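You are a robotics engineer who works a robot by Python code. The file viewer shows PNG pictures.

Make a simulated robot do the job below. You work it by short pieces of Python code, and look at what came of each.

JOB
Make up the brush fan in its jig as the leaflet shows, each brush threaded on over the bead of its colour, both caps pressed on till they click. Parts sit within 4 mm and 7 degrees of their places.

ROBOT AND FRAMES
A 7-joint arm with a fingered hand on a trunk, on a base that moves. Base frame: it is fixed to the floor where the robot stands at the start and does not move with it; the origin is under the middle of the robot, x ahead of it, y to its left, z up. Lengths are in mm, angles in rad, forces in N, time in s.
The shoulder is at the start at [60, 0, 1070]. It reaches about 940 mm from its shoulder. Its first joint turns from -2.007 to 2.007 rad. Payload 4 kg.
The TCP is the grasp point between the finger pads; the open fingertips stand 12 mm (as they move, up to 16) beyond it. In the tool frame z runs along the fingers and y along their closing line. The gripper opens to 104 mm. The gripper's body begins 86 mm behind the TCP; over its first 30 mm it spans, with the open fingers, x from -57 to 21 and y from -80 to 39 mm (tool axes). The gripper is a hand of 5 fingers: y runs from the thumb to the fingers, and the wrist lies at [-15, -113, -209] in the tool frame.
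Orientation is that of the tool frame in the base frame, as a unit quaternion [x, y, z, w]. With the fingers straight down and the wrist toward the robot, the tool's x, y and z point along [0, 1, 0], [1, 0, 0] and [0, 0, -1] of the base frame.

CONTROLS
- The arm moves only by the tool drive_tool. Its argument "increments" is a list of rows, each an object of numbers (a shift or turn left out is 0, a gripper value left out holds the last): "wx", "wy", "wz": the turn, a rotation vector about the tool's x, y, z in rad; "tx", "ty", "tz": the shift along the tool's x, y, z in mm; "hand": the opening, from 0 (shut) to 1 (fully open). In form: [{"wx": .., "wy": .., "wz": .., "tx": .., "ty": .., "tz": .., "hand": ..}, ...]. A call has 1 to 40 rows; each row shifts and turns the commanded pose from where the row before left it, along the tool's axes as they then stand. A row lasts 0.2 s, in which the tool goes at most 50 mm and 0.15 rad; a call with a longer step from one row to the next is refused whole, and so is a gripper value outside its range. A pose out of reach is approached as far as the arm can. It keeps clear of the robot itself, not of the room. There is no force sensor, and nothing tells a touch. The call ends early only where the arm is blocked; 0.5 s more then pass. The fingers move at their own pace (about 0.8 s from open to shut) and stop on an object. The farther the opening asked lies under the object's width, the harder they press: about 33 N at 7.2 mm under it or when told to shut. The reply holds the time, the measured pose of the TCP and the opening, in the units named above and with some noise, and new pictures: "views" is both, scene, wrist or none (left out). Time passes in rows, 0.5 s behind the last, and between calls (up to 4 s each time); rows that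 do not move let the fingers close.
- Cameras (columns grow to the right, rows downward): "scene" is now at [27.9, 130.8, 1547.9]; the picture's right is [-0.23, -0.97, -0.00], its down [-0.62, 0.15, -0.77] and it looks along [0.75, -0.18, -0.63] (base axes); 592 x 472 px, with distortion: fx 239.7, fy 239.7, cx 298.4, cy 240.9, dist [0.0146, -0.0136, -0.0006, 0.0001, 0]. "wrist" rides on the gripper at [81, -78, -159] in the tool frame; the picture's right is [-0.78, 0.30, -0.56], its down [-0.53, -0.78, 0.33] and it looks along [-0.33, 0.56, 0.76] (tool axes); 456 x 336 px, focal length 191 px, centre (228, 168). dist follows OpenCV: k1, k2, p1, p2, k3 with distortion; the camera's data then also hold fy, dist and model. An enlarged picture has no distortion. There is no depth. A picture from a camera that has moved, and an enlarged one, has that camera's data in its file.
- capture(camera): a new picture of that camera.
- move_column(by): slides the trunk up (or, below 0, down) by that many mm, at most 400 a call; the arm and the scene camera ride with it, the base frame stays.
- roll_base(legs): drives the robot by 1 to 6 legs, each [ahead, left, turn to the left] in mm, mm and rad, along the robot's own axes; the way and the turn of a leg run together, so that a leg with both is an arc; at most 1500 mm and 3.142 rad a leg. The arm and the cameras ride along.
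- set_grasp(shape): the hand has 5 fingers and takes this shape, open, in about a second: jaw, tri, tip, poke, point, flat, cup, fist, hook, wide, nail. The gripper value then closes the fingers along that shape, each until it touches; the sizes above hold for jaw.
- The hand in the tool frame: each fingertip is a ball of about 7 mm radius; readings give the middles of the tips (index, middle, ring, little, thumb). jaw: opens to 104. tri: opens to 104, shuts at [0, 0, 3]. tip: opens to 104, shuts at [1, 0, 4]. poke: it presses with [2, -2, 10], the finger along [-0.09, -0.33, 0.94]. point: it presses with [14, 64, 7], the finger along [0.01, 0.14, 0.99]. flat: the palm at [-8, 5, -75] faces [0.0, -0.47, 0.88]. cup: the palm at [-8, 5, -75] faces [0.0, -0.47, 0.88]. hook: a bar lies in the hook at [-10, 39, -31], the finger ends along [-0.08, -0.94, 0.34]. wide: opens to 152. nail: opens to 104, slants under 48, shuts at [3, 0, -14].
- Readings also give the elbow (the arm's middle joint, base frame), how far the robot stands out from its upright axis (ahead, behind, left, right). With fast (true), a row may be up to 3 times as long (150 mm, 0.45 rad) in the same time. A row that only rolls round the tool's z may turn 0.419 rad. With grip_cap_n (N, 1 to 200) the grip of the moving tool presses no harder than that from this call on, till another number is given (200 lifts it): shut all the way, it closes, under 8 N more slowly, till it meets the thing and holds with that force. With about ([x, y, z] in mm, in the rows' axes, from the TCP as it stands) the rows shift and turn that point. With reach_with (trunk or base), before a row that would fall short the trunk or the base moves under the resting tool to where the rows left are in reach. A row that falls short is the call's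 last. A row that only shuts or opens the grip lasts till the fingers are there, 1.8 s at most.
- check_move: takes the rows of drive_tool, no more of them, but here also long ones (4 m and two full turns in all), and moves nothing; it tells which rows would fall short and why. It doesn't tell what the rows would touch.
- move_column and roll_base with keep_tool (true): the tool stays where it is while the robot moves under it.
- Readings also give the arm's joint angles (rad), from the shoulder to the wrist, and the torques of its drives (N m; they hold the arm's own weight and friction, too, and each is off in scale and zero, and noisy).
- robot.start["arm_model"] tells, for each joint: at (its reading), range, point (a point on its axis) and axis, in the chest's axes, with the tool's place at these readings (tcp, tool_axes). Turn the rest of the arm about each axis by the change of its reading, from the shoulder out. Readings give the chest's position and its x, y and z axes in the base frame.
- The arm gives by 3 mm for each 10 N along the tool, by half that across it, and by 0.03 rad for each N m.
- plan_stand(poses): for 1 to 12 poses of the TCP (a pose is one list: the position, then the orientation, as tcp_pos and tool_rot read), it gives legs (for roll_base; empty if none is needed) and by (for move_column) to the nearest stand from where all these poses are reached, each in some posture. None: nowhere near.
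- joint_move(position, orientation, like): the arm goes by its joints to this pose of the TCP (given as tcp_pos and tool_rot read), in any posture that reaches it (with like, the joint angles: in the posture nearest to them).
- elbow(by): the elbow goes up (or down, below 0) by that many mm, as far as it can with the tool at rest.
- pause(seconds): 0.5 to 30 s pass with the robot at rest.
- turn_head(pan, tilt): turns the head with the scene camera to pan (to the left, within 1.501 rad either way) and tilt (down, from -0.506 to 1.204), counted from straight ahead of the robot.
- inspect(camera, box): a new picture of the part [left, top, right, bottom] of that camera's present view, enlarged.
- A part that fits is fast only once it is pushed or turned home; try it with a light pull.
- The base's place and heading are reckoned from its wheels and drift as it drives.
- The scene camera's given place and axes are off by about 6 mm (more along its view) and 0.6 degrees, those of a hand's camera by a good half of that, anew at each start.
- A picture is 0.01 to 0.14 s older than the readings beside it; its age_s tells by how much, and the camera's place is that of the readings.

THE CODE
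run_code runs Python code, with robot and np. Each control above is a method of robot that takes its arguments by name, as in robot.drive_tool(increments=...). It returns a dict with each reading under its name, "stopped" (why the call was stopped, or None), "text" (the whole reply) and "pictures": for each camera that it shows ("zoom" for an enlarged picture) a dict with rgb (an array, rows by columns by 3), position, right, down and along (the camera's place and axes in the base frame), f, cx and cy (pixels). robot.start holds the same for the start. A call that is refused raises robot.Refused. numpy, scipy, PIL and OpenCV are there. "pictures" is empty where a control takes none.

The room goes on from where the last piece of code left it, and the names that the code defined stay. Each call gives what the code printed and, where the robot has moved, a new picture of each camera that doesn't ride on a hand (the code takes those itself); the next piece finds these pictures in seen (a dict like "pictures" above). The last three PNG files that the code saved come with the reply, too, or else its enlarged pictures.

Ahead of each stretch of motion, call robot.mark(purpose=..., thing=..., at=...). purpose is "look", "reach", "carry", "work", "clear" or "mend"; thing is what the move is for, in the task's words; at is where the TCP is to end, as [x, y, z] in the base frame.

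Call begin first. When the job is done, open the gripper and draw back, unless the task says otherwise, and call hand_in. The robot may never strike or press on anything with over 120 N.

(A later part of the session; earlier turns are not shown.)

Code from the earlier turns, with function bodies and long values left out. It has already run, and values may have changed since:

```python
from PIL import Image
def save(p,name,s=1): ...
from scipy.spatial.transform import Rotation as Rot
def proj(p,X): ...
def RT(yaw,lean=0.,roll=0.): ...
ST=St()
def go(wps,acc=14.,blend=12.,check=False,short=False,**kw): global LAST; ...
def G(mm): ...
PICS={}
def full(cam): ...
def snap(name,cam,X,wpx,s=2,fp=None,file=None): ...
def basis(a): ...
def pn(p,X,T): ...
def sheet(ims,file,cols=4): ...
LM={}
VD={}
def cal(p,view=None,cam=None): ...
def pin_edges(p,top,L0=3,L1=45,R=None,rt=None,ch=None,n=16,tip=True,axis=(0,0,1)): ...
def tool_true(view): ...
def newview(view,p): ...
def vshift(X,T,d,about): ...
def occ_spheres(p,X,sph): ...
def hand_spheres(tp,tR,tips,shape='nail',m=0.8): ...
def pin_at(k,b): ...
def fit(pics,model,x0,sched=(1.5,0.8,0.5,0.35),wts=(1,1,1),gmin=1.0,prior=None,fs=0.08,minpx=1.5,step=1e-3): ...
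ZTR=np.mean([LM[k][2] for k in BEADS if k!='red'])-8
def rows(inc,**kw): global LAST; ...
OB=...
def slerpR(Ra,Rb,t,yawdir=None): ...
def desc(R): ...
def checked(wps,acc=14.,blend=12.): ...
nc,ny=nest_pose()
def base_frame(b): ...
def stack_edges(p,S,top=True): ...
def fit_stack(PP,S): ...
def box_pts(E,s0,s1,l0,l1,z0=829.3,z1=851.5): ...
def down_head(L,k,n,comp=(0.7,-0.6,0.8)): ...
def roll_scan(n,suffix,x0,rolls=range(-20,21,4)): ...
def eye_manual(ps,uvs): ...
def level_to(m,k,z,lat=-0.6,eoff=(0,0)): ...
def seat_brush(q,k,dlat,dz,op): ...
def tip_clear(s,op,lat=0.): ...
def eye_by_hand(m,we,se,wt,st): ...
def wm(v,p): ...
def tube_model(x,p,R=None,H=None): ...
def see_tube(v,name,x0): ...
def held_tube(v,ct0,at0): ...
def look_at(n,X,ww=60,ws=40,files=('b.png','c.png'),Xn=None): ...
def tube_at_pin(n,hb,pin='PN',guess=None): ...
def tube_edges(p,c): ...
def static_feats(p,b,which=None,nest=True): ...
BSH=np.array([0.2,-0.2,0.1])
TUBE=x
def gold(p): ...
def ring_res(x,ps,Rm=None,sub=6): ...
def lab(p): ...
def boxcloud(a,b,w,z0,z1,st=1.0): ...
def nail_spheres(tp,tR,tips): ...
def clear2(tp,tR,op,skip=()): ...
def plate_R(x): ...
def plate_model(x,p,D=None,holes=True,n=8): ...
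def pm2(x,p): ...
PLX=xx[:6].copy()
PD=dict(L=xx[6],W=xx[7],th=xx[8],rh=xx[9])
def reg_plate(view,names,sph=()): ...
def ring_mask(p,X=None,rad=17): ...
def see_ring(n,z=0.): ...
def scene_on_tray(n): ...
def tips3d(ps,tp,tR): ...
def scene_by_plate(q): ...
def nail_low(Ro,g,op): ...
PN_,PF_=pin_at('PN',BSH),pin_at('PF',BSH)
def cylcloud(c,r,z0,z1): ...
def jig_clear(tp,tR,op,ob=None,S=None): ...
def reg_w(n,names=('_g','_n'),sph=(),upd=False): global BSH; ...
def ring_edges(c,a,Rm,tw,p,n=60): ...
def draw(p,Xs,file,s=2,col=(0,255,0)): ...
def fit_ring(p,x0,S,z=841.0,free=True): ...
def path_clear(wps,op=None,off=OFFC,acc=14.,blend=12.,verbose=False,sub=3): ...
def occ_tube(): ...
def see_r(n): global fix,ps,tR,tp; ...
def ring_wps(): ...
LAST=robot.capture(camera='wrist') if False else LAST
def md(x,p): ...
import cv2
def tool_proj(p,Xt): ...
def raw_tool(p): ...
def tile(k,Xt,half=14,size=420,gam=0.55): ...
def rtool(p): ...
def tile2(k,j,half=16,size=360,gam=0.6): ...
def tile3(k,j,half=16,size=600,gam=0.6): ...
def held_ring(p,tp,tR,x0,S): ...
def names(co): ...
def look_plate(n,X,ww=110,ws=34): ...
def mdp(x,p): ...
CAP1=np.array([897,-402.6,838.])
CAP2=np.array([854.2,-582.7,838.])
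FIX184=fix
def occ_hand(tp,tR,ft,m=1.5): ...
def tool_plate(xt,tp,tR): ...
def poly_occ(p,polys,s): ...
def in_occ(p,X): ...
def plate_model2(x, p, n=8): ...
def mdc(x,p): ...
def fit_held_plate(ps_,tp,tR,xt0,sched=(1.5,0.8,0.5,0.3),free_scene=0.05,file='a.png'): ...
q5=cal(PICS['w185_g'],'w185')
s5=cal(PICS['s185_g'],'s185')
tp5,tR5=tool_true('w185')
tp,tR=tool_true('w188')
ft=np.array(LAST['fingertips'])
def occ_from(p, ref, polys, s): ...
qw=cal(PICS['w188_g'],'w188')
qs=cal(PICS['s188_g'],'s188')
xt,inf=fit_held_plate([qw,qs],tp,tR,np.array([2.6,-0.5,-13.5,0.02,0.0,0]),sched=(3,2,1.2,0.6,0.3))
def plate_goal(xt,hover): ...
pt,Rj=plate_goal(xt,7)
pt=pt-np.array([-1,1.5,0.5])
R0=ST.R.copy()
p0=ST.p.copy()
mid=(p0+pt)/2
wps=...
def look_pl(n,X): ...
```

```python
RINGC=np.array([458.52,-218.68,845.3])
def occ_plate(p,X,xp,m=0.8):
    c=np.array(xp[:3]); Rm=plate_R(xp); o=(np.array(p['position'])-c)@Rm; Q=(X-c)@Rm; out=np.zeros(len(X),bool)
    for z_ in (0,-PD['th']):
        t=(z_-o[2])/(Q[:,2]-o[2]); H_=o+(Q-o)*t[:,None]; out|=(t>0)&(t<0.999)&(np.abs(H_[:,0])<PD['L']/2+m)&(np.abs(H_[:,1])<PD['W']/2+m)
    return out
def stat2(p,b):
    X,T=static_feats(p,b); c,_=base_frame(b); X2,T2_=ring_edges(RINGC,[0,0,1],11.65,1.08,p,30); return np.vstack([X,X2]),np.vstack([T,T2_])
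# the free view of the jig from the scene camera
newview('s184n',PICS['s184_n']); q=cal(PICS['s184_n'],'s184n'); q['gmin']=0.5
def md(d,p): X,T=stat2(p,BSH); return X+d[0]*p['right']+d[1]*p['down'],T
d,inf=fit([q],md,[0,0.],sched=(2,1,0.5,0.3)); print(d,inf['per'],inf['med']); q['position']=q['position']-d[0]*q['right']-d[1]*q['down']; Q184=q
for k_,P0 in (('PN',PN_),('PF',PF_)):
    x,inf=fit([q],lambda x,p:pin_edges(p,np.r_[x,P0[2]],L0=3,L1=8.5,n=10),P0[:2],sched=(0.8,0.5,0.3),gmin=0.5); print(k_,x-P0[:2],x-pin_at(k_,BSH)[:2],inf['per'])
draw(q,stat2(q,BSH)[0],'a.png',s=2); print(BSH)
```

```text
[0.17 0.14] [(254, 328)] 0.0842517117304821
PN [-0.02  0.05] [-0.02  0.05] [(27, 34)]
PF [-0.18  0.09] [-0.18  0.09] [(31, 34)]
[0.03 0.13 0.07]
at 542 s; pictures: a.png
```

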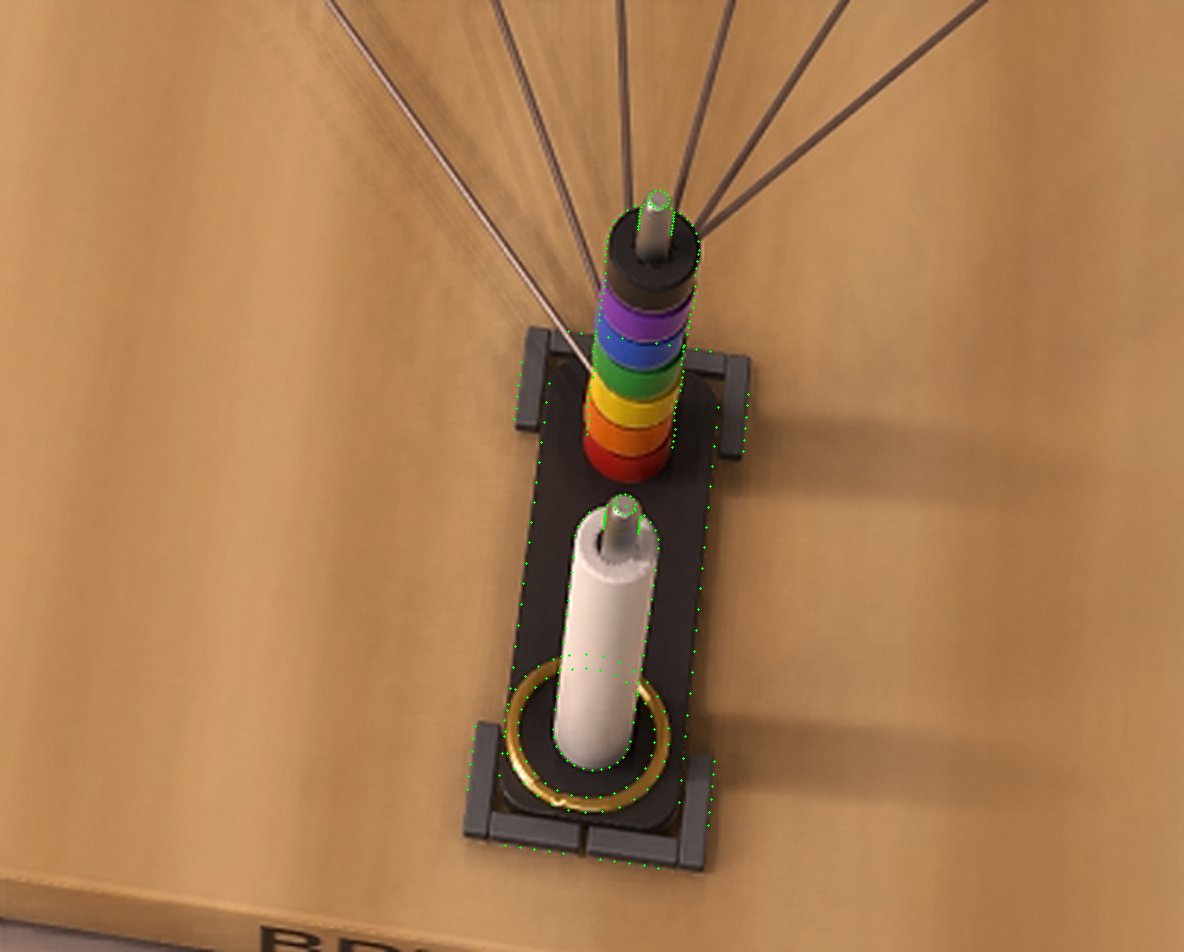

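```python
def plate_model3(x,p):
    X,T,w=plate_model2(x,p); c=np.array(x[:3]); Rm=plate_R(x); ex,ey,ez=Rm.T
    return X,T,w
def occ_body(tp,tR): return [(tp+tR@np.array(c_),r_) for c_,r_ in (([-6,-36,-72],21),([-8,-40,-88],27),([-5,5,-100],26),([-30,5,-100],26),([-5,-25,-115],30),([-35,-25,-115],30),([-9,-3,-38],11),([-26,-5,-43],11))]
def plate_at_pins(n,xt0,held=True):
    wv,sv='w%d'%n,'s%d'%n; VD[wv]=np.zeros(6); VD[sv]=np.zeros(6); ps=[]
    for nm,v,vi in ((wv+'_g',wv,0),(sv+'_g',sv,1),(wv+'_n',wv,0),(sv+'_n',sv,1)):
        q=cal(PICS[nm],v); q['vi']=vi; q['gmin']=0.5; ps.append(q)
    tp,tR=tool_true(wv); about=LM['PF']; ft=np.array(PICS[wv+'_g']['read']['fingertips']); S=hand_spheres(tp,tR,(ft[0],ft[4]),m=1.2)+occ_body(tp,tR)
    xp0=tool_plate(xt0,tp,tR) if held else np.array(xt0)
    cyl=[(np.r_[TUBE[:2],z],6.0) for z in np.arange(853,904,2)]
    for p in ps:
        X,T=stat2(p,BSH); ring=np.arange(len(X))>=len(X)-60
        p['sw']=1.0*~(occ_spheres(p,X,S)|occ_plate(p,X,xp0,1.5)|(ring&occ_spheres(p,X,cyl))); p['pw']=1.0*~occ_spheres(p,plate_model2(xp0,p)[0],S)
    def sh(X,T,d,p): return vshift(X,T,d[:6] if p['vi']==0 else d[6:9],about)
    def mds(d,p): X,T=stat2(p,BSH); return sh(X,T,d,p)+(p['sw'],)
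    pri=lambda d:np.r_[d[:3]/1.0*0.08,d[3:6]/3.0*0.08,d[6:9]/0.6*0.08]
    d,i0=fit(ps[2:],mds,np.zeros(9),sched=(3.0,1.5,0.7,0.4),prior=pri)
    Rw=Rot.from_rotvec(d[3:6]*1e-3).as_matrix(); back=lambda X:(X-about-d[:3])@Rw+about
    xp=tool_plate(xt0,back(tp),Rw.T@tR) if held else xp0
    def mdp(x,p): X,T,w=plate_model2(x,p); return sh(X,T,d,p)+(p['pw'],)
    xp,i1=fit(ps[:2],mdp,xp,sched=(1.5,0.8,0.4))
    def mda(v,p):
        X,T=stat2(p,BSH); X2,T2_,w=plate_model2(v[9:],p); return sh(np.vstack([X,X2]),np.vstack([T,T2_]),v[:9],p)+(np.r_[p['sw'],p['pw']],)
    v,i2=fit(ps,mda,np.r_[d,xp],sched=(0.5,0.3),prior=lambda v:pri(v[:9])); d,xp=v[:9],v[9:]
    Rw=Rot.from_rotvec(d[3:6]*1e-3).as_matrix(); back=lambda X:(X-about-d[:3])@Rw+about; tp,tR=back(tp),Rw.T@tR
    Rm=plate_R(xp); hn=xp[:3]+Rm@[25,0,-PD['th']]; hf=xp[:3]+Rm@[-25,0,-PD['th']]
    xt=np.r_[tR.T@(xp[:3]-tp),Rot.from_matrix(np.diag([1,-1,-1.])@tR.T@Rm).as_euler('ZYX')]
    print('reg',d.round(2),i2['per'],'sd',i2['sd'][9:12].round(2),'tool-cmd',tp-ST.p); print('near hole-pin',hn-pin_at('PN',BSH),'far',hf-pin_at('PF',BSH),'ypr',np.degrees(xp[3:]).round(2),'in tool',xt[:3].round(2),np.degrees(xt[3:]).round(1))
    ims=[]
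    for p in (ps[2],ps[1]):
        X,T,w=mda(v,p); im=draw(p,X[w>0],None,s=2 if p['vi']==0 else 1.42); ims.append(im)
    h_=min(i.shape[0] for i in ims); Image.fromarray((255*(np.hstack([i[:h_] for i in ims])/255.)**0.7).astype(np.uint8)).save('a.png')
    return dict(xp=xp,xt=xt,tp=tp,tR=tR,hn=hn,hf=hf,d=d)
m=plate_at_pins(189,xt)
```

```text
reg [-0.31  0.68 -0.62 -2.67 -0.67  5.44 -0.3  -0.13  0.44] [(142, 448), (150, 448), (191, 448), (165, 448)] sd [0.07 0.03 0.16] tool-cmd [-1.44  0.3   1.  ]
near hole-pin [-0.23 -0.89  6.78] far [-0.11 -0.7   6.34] ypr [-173.75   -0.51   -1.19] in tool [  3.03   0.59 -14.  ] [ 0.4 -0.4 -0.5]
at 542 s; pictures: a.png
```

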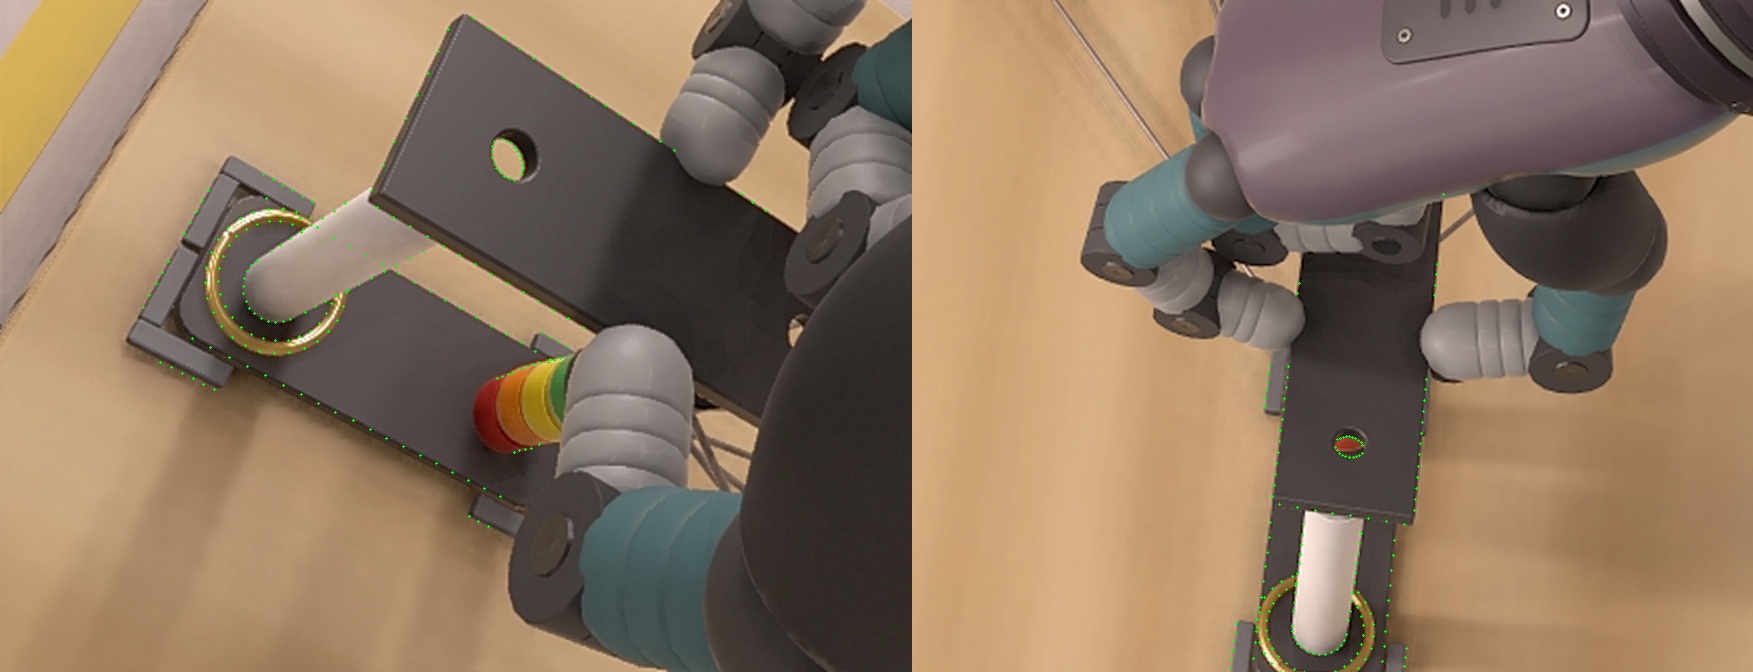

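```python
go([dict(p=ST.p+[0.15,0.45,-5],v=3.),dict(p=ST.p+[0.15,0.45,-10],v=2.)],blend=0.3)
look_pl(190,(PF_+PN_)/2+[0,0,0]); m=plate_at_pins(190,m['xt'])
```

```text
t 543.8 tcp [ 487.4 -214.8  906.7] err [-1.12  3.32  0.11] rot err(mrad) [-2.  6.  8.] gap 23.0 stopped None
   tips [2.7, 17.3, -14.2] [2.4, -19.7, -15.4] q [0.756, 0.965, 1.356, 2.101, -0.557, 0.595, -0.876] chest [123.8, -423.1, 1070.3]
reg [-0.01  0.89 -0.1  -0.16 -0.67  3.33  0.14 -0.06 -0.24] [(149, 448), (146, 448), (177, 448), (154, 448)] sd [0.04 0.03 0.09] tool-cmd [-0.6   1.99  0.14]
near hole-pin [ 0.54  0.85 -3.37] far [ 0.67  0.93 -3.66] ypr [-173.87   -0.33   -0.33] in tool [  3.31   0.22 -14.78] [ 0.3 -0.2  0.3]
at 544 s; pictures: scene, b.png, c.png, a.png
```

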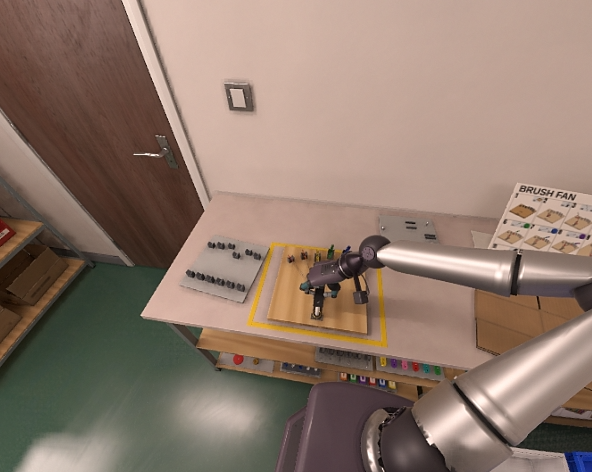

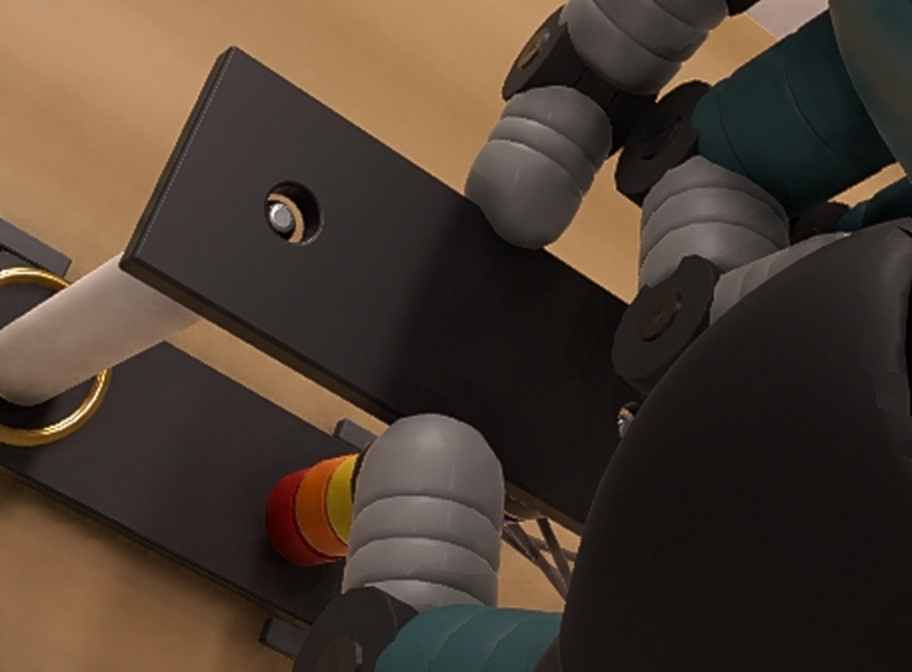

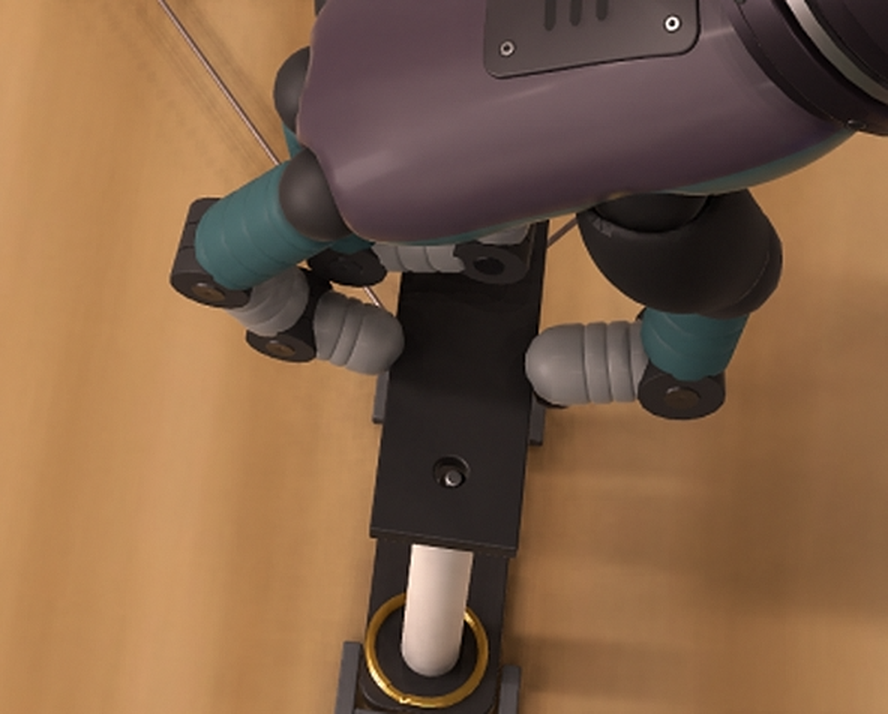

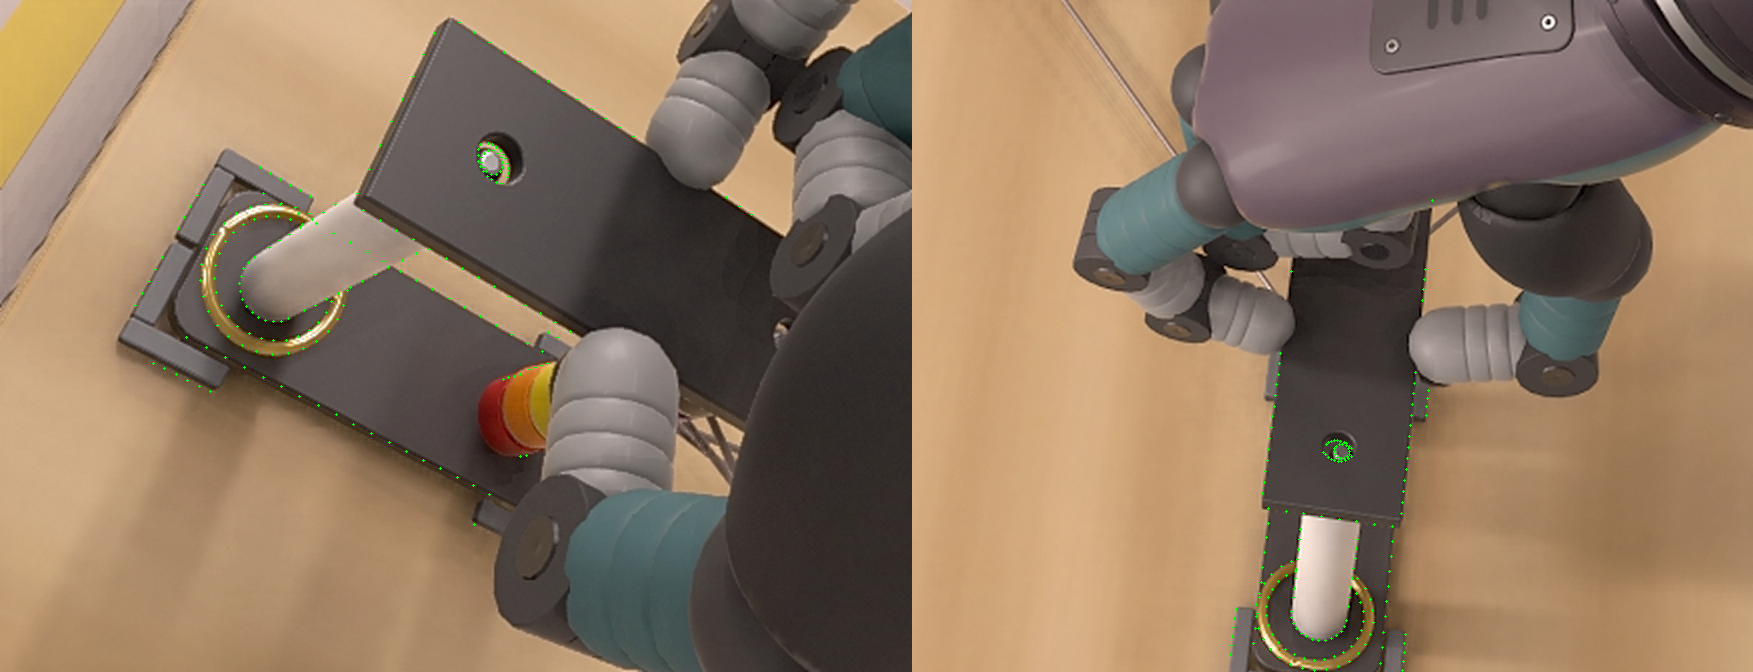

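```python
go(dict(p=ST.p+[-0.55,-0.9,-8.7],v=3.))
robot.mark(purpose='clear',thing='top plate',at=[round(float(v),1) for v in ST.p])
rows([dict(hand=G(29)),dict(hand=G(36)),dict()])
xp=m['xp']+np.r_[-0.5,-0.7,-8.8,0,0,0]
look_pl(191,(PF_+PN_)/2+[0,0,-8]); m=plate_at_pins(191,xp,held=False)
```

```text
t 544.9 tcp [ 486.9 -216.8  897.8] err [-1.07  2.22 -0.09] rot err(mrad) [-2.  6.  8.] gap 23.0 stopped None
   tips [2.5, 18.4, -13.2] [2.4, -19.7, -15.4] q [0.747, 0.976, 1.33, 2.11, -0.571, 0.574, -0.881] chest [123.8, -423.0, 1070.3]
t 546.7 tcp [ 487.4 -217.1  897.8] err [-0.57  1.92 -0.09] rot err(mrad) [-2.  6.  8.] gap 35.5 stopped None
   tips [1.7, 24.8, -13.0] [1.2, -25.6, -15.1] q [0.749, 0.977, 1.33, 2.108, -0.571, 0.574, -0.881] chest [123.8, -423.1, 1070.3]
[[1.7, 24.8, -13.0], [-8.9, -3.7, -48.8], [-25.2, -6.4, -55.9], [-36.8, -8.7, -63.2], [1.2, -25.6, -15.1]]
reg [-1.16  0.5  -1.26  1.49 -2.81 12.04  0.18 -0.24 -0.3 ] [(155, 448), (178, 448), (175, 448), (182, 448)] sd [0.03 0.03 0.08] tool-cmd [-0.95  0.65  0.35]
near hole-pin [ -0.11  -0.49 -12.06] far [ -0.04  -0.39 -14.64] ypr [-173.85   -2.96   -1.47] in tool [  2.85   0.98 -13.42] [ 0.7 -2.6 -0.8]
at 547 s; pictures: scene, b.png, c.png, a.png
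```

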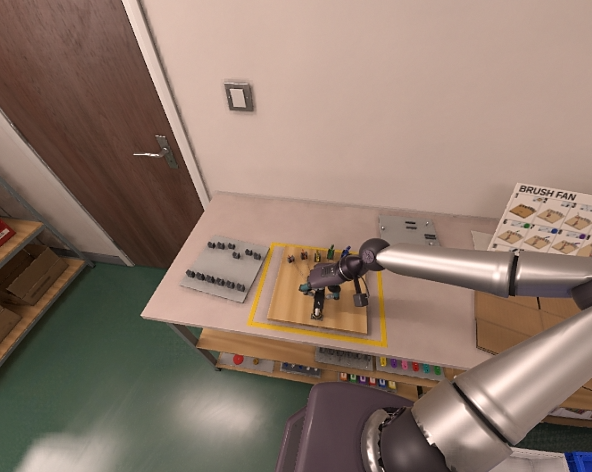

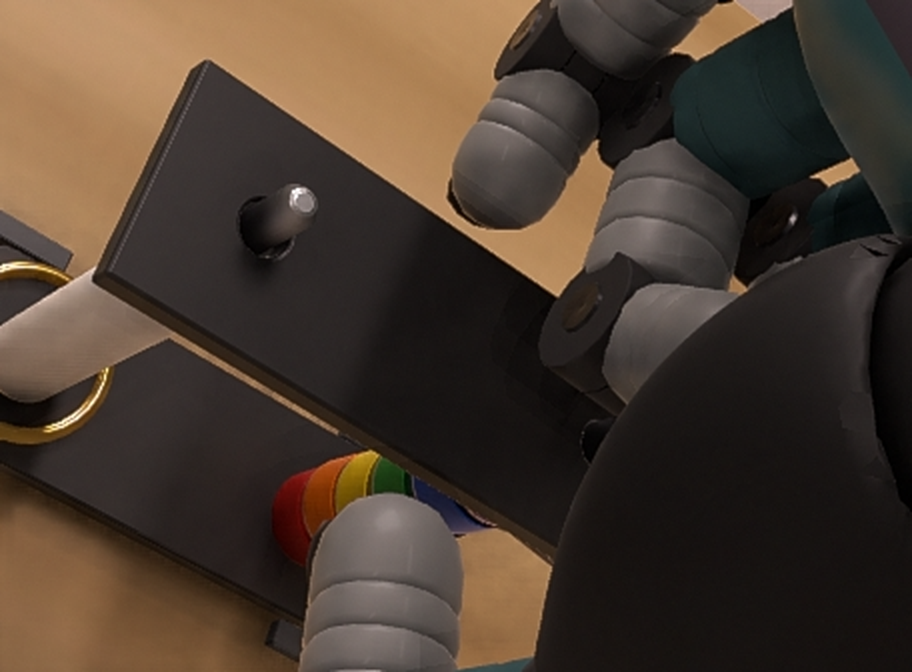

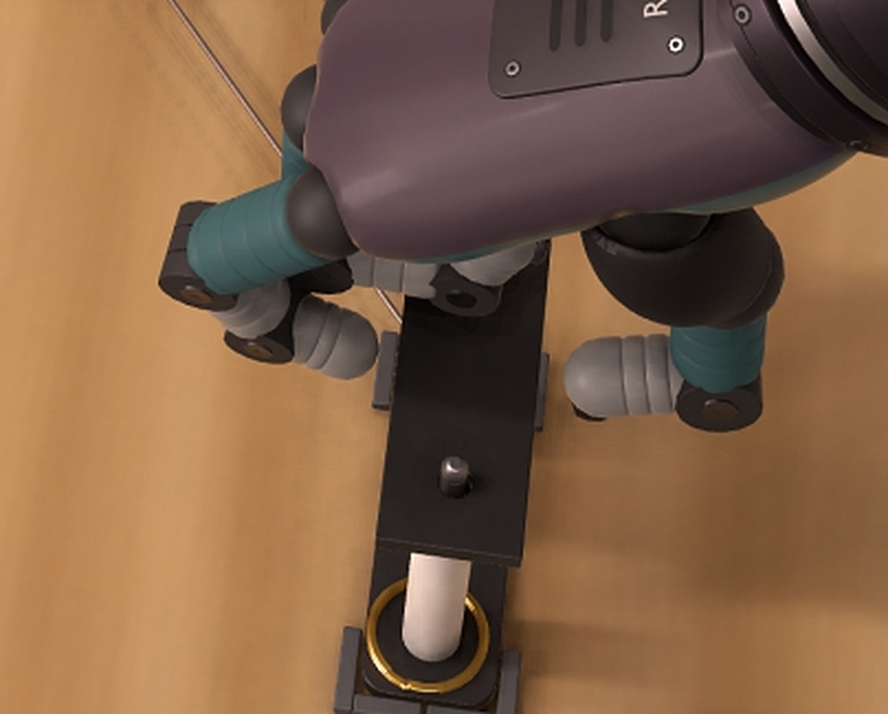

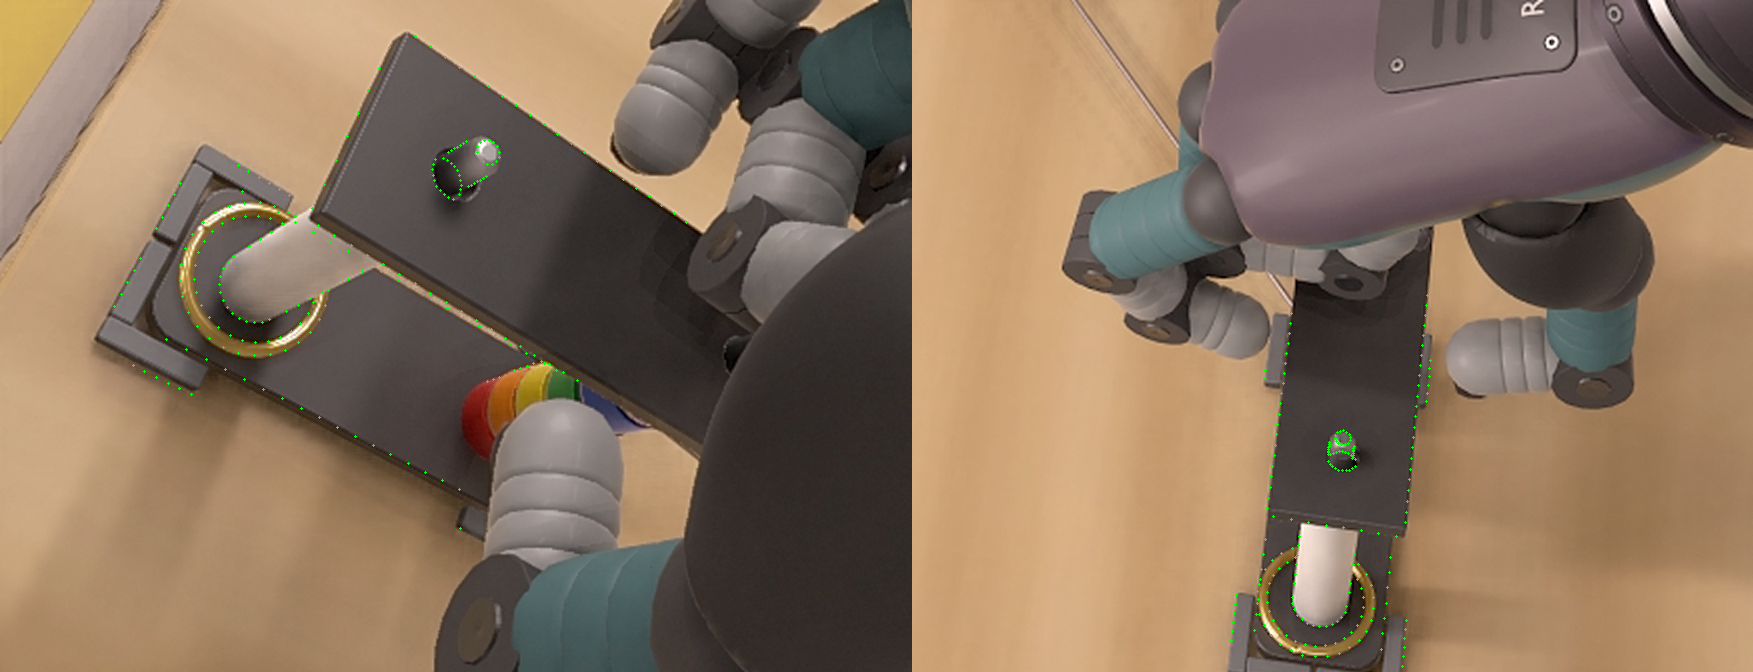

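```python
XPL=m['xp'].copy()
ks=[k for k in PICS if 'cap' in k]; print(ks)
def tl(k,X,half=12,size=440,gam=0.6):
    p=PICS[k]; u=proj(p,X); sc=p['f']/((X-p['position'])@p['along']); h=half*sc
    A=np.array([[size/(2*h),0,-(u[0]-h)*size/(2*h)],[0,size/(2*h),-(u[1]-h)*size/(2*h)]])
    im=cv2.warpAffine(p['rgb'],A,(size,size),flags=cv2.INTER_CUBIC); im=(255*(im/255.)**gam).astype(np.uint8); cv2.putText(im,k,(5,15),0,0.5,(0,255,0),1); return im
sheet([tl(k,(CAP1 if 'cap1' in k else CAP2)+[0,0,-2],14) for k in ks][:12],'a.png',4)
```

```text
['w136_cap1', 'w137_cap1', 'w151_cap2', 'w159_cap1', 'w160_cap1', 'w184_cap1', 's184_cap1', 's184_cap2', 'w185_cap1']
at 547 s; pictures: a.png
```

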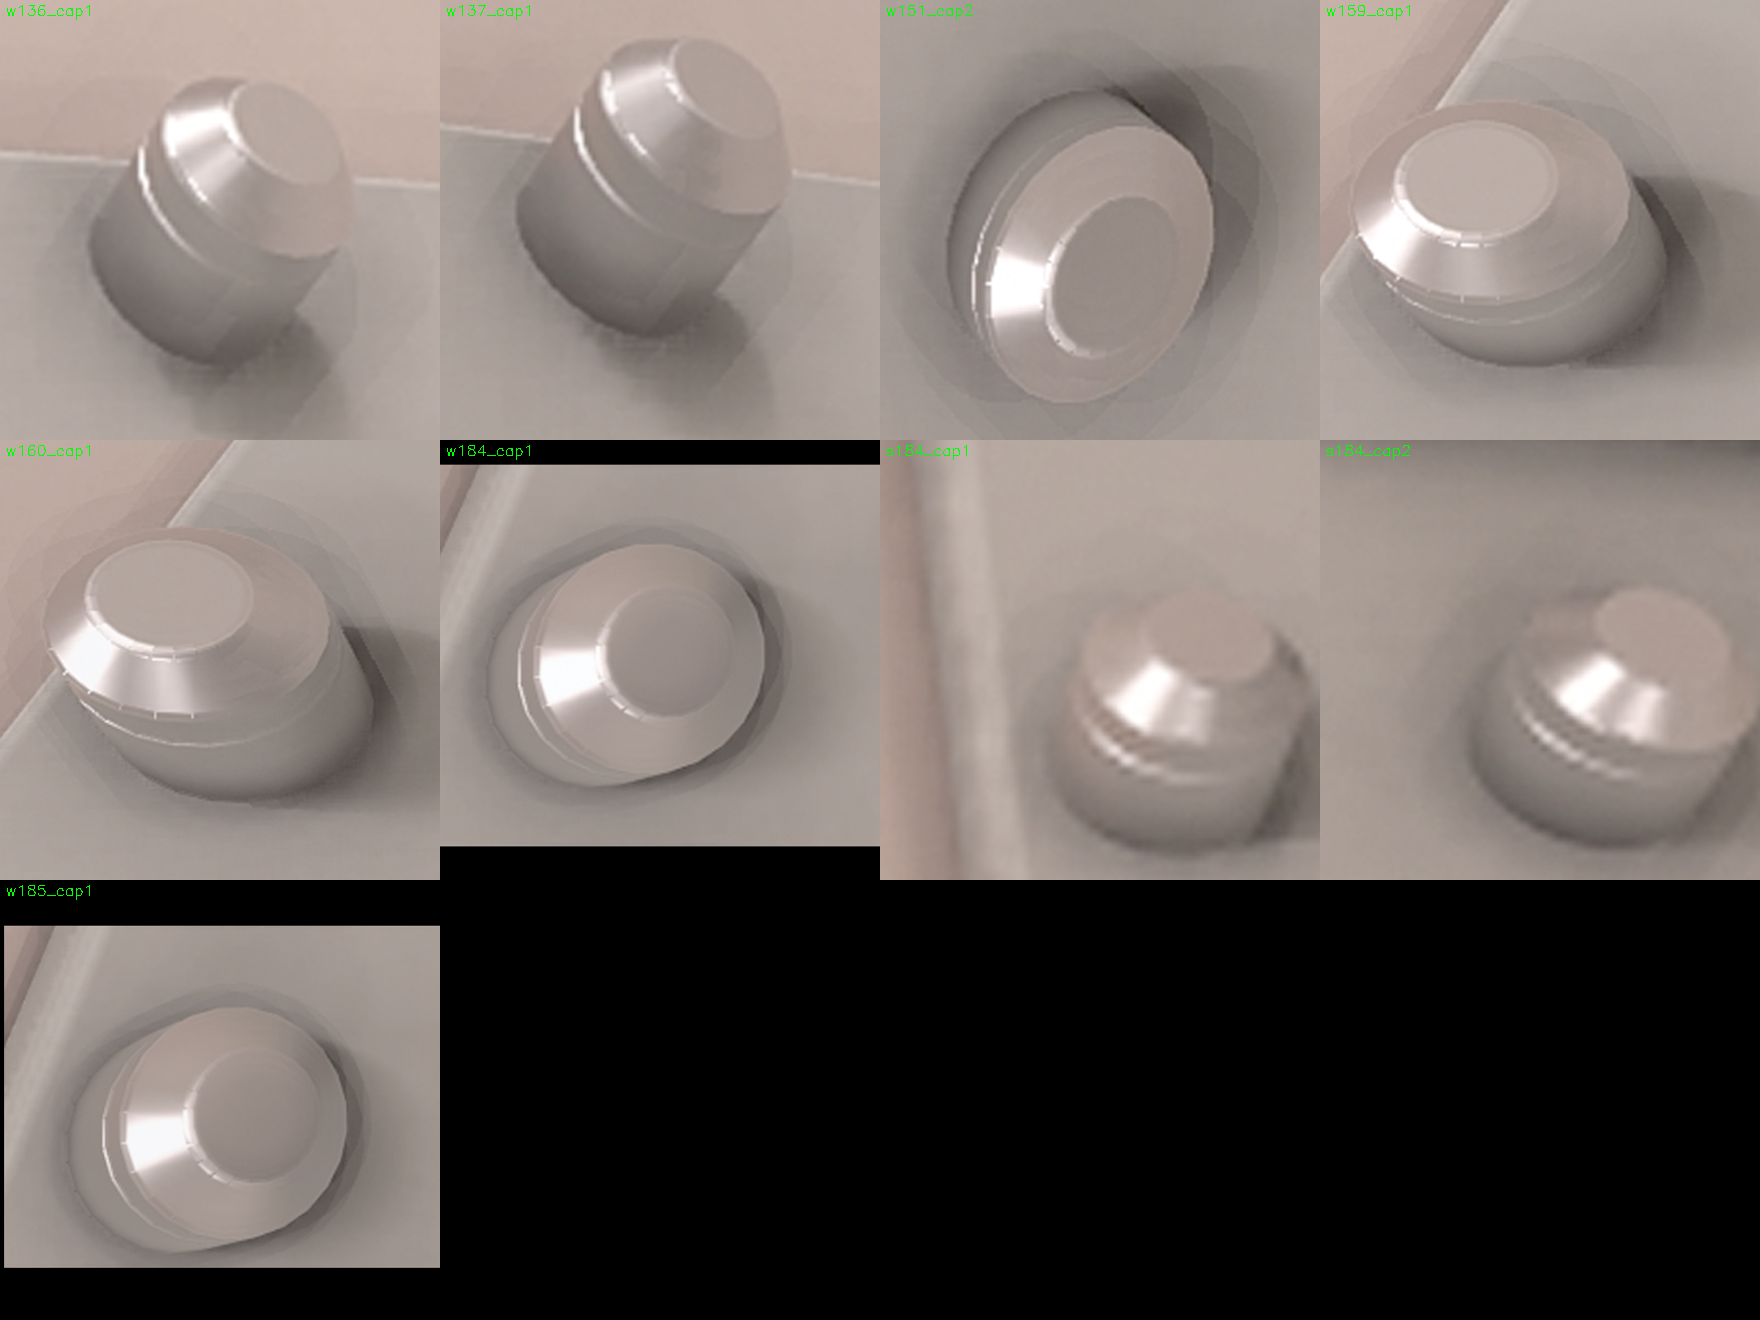

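```python
CD=dict(r=7.,h1=8.5,h2=11.,rt=4.,H=14.)
def cap_model(x,p,D=None):
    """x: middle of the bottom face, tilt (dx/dz, dy/dz)"""
    D=D or CD; c=np.array(x[:3]); a=np.array([x[3],x[4],1.]) if len(x)>3 else np.array([0,0,1.]); e1,e2,a=basis(a/np.linalg.norm(a))
    d=np.array(p['position'])-c; ph=np.arctan2(d@e2,d@e1); al=np.arccos(min(D['r']/np.hypot(d@e1,d@e2),0.999)); X=[];T=[];W=[]
    def arc(h,r,a0,a1,m_,w):
        t=np.linspace(a0,a1,m_); X.append(c+a*h+r*(np.outer(np.cos(t),e1)+np.outer(np.sin(t),e2))); T.append(np.outer(-np.sin(t),e1)+np.outer(np.cos(t),e2)); W.extend([w]*m_)
    arc(0.2,D['r'],ph-al+0.1,ph+al-0.1,20,1.); arc(D['h2'],D['r'],ph-al+0.1,ph+al-0.1,16,0.7)
    el=np.arctan2(d@a,np.hypot(d@e1,d@e2)); far=1. if el>np.arctan2(D['H']-D['h2'],D['r']-D['rt'])+0.03 else 0.
    arc(D['h2'],D['r'],ph+al+0.1,ph+2*np.pi-al-0.1,16,far); arc(D['H'],D['rt'],ph,ph+2*np.pi*(1-1/20),20,0.6)
    for s_ in (1,-1):
        q=c+D['r']*(np.cos(ph+s_*al)*e1+np.sin(ph+s_*al)*e2); X.append(q+np.outer(np.linspace(1,D['h2']-1,6),a)); T.append(np.tile(a*s_,(6,1))); W.extend([1.]*6)
    return np.vstack(X),np.vstack(T),np.array(W)
def cap_search(p,x0,rng=4,D=None):
    g=cv2.GaussianBlur(p['rgb'].astype(np.float32),(0,0),1.2); gx=cv2.Sobel(g,cv2.CV_32F,1,0); gy=cv2.Sobel(g,cv2.CV_32F,0,1)
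    X,T,w=cap_model(x0,p,D); u,nr=pn(p,X,T); sc=p['f']/((np.array(x0[:3])-p['position'])@p['along']); best=(-1,None)
    for dx in np.arange(-rng*sc,rng*sc,1.):
        for dy in np.arange(-rng*sc,rng*sc,1.):
            iu=np.clip(np.round(u[:,0]+dx).astype(int),0,g.shape[1]-1); iv=np.clip(np.round(u[:,1]+dy).astype(int),0,g.shape[0]-1)
            e=np.linalg.norm(gx[iv,iu]*nr[:,:1]+gy[iv,iu]*nr[:,1:],axis=1); s_=(w*np.sqrt(e)).sum()
            if s_>best[0]: best=(s_,(dx/sc,dy/sc))
    return np.array(best[1])
pc=[]
for k in ('w136_cap1','w137_cap1','w159_cap1','w160_cap1','w184_cap1','w185_cap1','s184_cap1'):
    q=cal(PICS[k],None); q['gmin']=0.4; q['k']=len(pc); q['name']=k; pc.append(q)
pc[4]=dict(FIX184(cal(PICS['w184_cap1'],'w184')),gmin=0.4,k=4,name='w184'); 
c1=np.array([897,-402.6,ZTR]); sh0=np.concatenate([cap_search(q,c1,3.5) for q in pc]); print(sh0.reshape(-1,2).round(1))
def mdc(x,p):
    D=dict(r=x[2],h2=x[3],rt=x[4],H=x[5]); X,T,w=cap_model(np.r_[x[:2],ZTR],p,D); s_=x[6+2*p['k']:8+2*p['k']]; return X+s_[0]*p['right']+s_[1]*p['down'],T,w
wsh=np.repeat([0.02,0.02,0.02,0.02,0.3,0.05,0.2],2)
x,inf=fit(pc,mdc,np.r_[c1[:2],7,11,4,14,sh0],sched=(1.2,0.8,0.5,0.3),prior=lambda x:x[6:]*wsh); print(x.round(2),inf['per'])
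CD.update(r=x[2],h2=x[3],rt=x[4],H=x[5]); C1=np.r_[x[:2],ZTR]
def tl2(p,X,Xs,half=13,size=440,gam=0.6):
    u=proj(p,X); sc=p['f']/((X-p['position'])@p['along']); h=half*sc; s_=size/(2*h)
    im=cv2.warpAffine(p['rgb'],np.array([[s_,0,-(u[0]-h)*s_],[0,s_,-(u[1]-h)*s_]]),(size,size),flags=cv2.INTER_CUBIC); im=(255*(im/255.)**gam).astype(np.uint8)
    for v in np.atleast_2d(proj(p,Xs)): cv2.circle(im,(int(round((v[0]-u[0]+h)*s_)),int(round((v[1]-u[1]+h)*s_))),1,(0,255,0),-1)
    return im
sheet([tl2(p,C1+[0,0,7],mdc(x,p)[0][mdc(x,p)[2]>0]) for p in pc],'a.png',4)
```

```text
[[-0.1  0.8]
 [-0.7 -1.2]
 [-0.5  1.5]
 [ 1.5  1.2]
 [-0.4  1.2]
 [-0.3  2.2]
 [ 0.2  1.3]]
[ 896.12 -403.16    6.92   10.09    3.97   13.18    0.93   -0.14    0.16   -2.07   -0.72    0.29    0.62   -0.08    0.04   -0.05    0.13    0.95   -0.26
    0.25] [(58, 84), (62, 84), (74, 84), (72, 84), (67, 84), (60, 84), (62, 84)]
at 547 s; pictures: a.png
```

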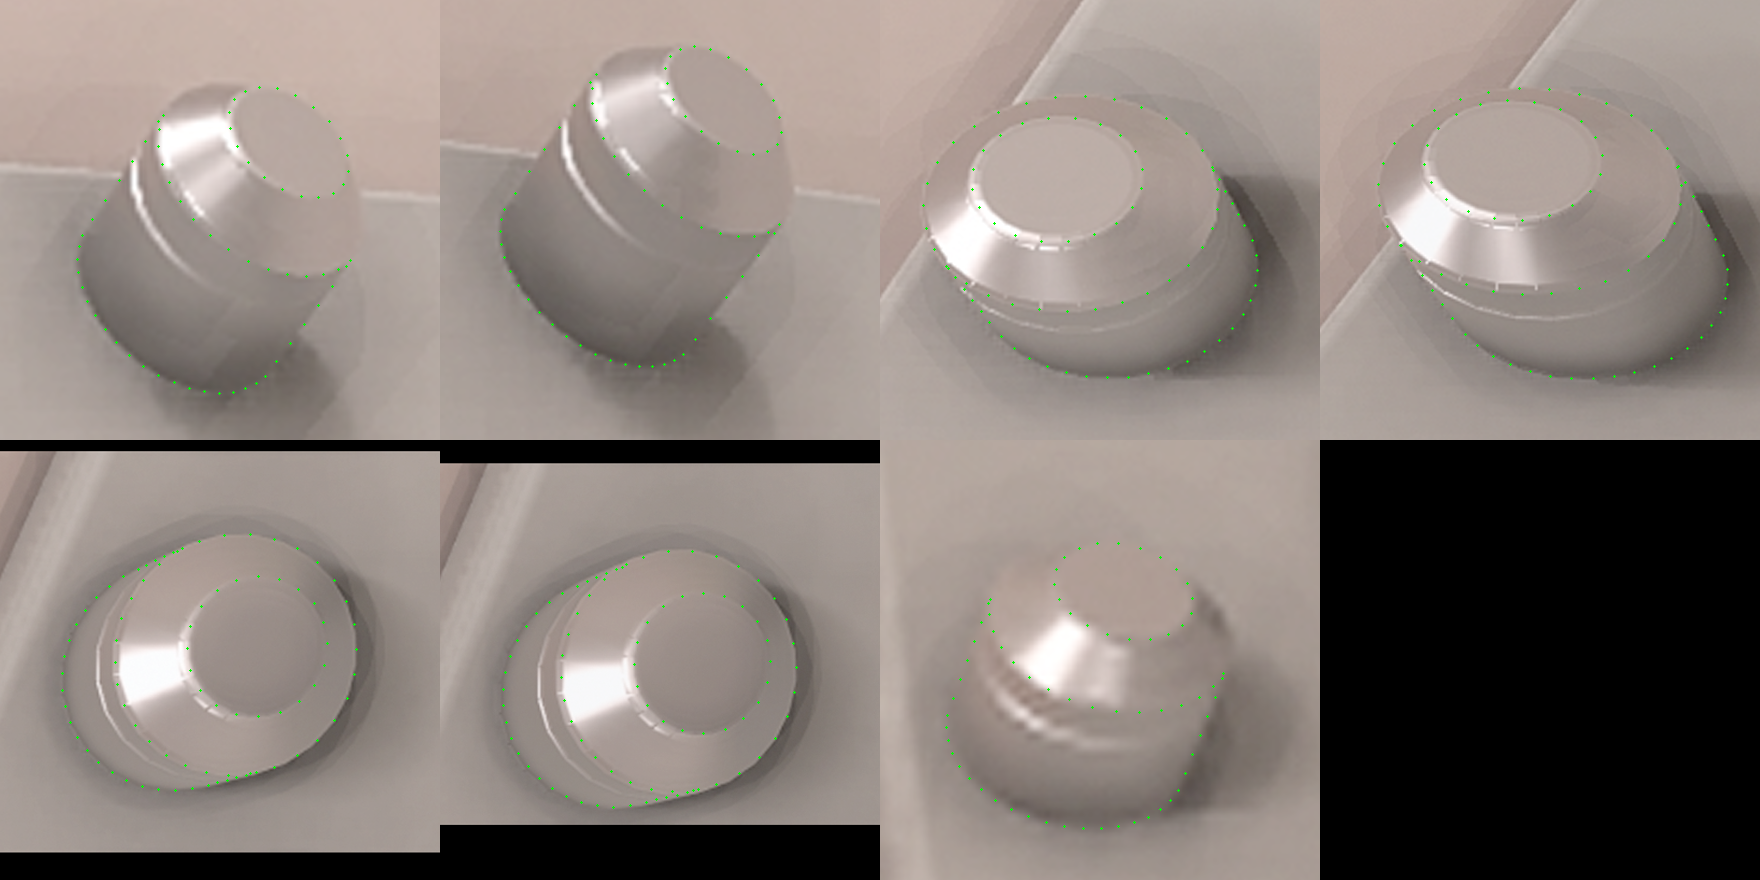

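```python
pc2=[dict(cal(PICS['w151_cap2'],None),gmin=0.4,k=0),dict(cal(PICS['s184_cap2'],None),gmin=0.4,k=1)]
c2=np.array([854.2,-582.7,ZTR]); sh0=np.concatenate([cap_search(q,c2,3.5) for q in pc2])
def mdc2(x,p):
    X,T,w=cap_model(np.r_[x[:2],ZTR],p); s_=x[2+2*p['k']:4+2*p['k']]; return X+s_[0]*p['right']+s_[1]*p['down'],T,w
x,inf=fit(pc2,mdc2,np.r_[c2[:2],sh0],sched=(1.2,0.8,0.5,0.3),prior=lambda x:(x[2:]-[0,0,-0.26,0.25])*[0.05,0.05,0.2,0.2]); print(x.round(2),inf['per']); C2=np.r_[x[:2],ZTR]
del OB['plate']
CPT=np.array([2.2,-0.3,-5.9])   # the cap's bottom middle in the tool frame
for yaw in (-40,-30,-20,-10,0,10,20,30,40,50,60):
    Rn=RT(yaw,0,-1); print(yaw,clear2(C1-Rn@CPT,Rn,24,skip=('cap1',)),clear2(C2-Rn@CPT,Rn,24,skip=('cap2',)),[round(float(np.linalg.norm(C-Rn@CPT+Rn@[-15,-113,-209]-[185,-423,1070]))) for C in (C1,C2)])
```

```text
[ 853.45 -583.6    -0.72   -0.54    0.16   -0.31] [(83, 84), (63, 84)]
-40 ('rail1', 49.6, -0.4) ('rails3', 0.9, -0.4) [618, 578]
-30 ('rail2', 52.9, -0.4) ('rails3', -2.3, -0.4) [606, 573]
-20 ('rail2', 48.4, -0.4) ('rails3', -3.8, -0.4) [599, 571]
-10 ('rail2', 46.0, -0.4) ('rails3', -3.9, -0.4) [595, 574]
0 ('rail2', 46.1, -0.4) ('rails3', -3.9, -0.4) [596, 581]
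10 ('rail2', 48.5, -0.4) ('rails3', -4.0, -0.4) [601, 592]
20 ('rail2', 50.4, -0.4) ('rails3', -4.0, -0.4) [610, 606]
30 ('rail2', 51.4, -0.4) ('rails3', -3.9, -0.4) [623, 623]
40 ('rail2', 54.2, -0.4) ('rails3', -2.0, -0.4) [638, 642]
50 ('rail2', 58.3, -0.4) ('rails3', 2.9, -0.4) [656, 662]
60 ('rail2', 59.5, -0.4) ('rails3', 8.7, -0.4) [675, 682]
at 547 s; pictures: none, as the robot has not moved
```

```python
Rn=RT(20,0,-1); gp=C1-Rn@CPT; OFT=np.array([0.3,6.,-2.5]); R0=ST.R.copy(); p0=ST.p.copy(); pt=gp-OFT+[0,0,22]; mid=(p0+pt)/2
wps=[dict(p=p0+[0,0,32],v=16),dict(p=np.r_[(p0*0.9+pt*0.1)[:2],950],R=slerpR(R0,Rn,0.08),v=35),dict(p=np.r_[mid[:2],960],R=slerpR(R0,Rn,0.55),hand=G(30)),dict(p=pt+[-22,10,35],R=Rn,hand=G(27)),dict(p=pt,v=14)]
def look_cap(n,X,ww=60,ws=18):
    wv,sv='w%d'%n,'s%d'%n; fw=full('wrist'); fs=full('scene')
    a=snap(wv+'_g','wrist',X,ww,fp=fw,file='b.png'); b=snap(sv+'_g','scene',X,ws,fp=fs,file='c.png',s=1.5); newview(wv,a); newview(sv,b); return fw,fs
if checked(wps):
    robot.mark(purpose='reach',thing='first cap',at=[round(float(v),1) for v in gp])
    go(wps); fw,fs=look_cap(192,C1+[0,0,12],70,24); snap('s192_n','scene',nc+[0,0,45],60,fp=fs,file='a.png',s=2)
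```

```text
18 rows: every row is in reach
t 550.8 tcp [ 897.  -405.6  844.3] err [ 0.05  5.49 -3.59] rot err(mrad) [ 2. 11.  9.] gap 26.9 stopped None
   tips [1.8, 20.0, -14.7] [1.3, -20.3, -14.3] q [0.38, 1.189, 0.67, 1.019, -0.541, 0.487, -0.211] chest [125.6, -423.8, 1071.4]
at 551 s; pictures: scene, b.png, c.png, a.png
```

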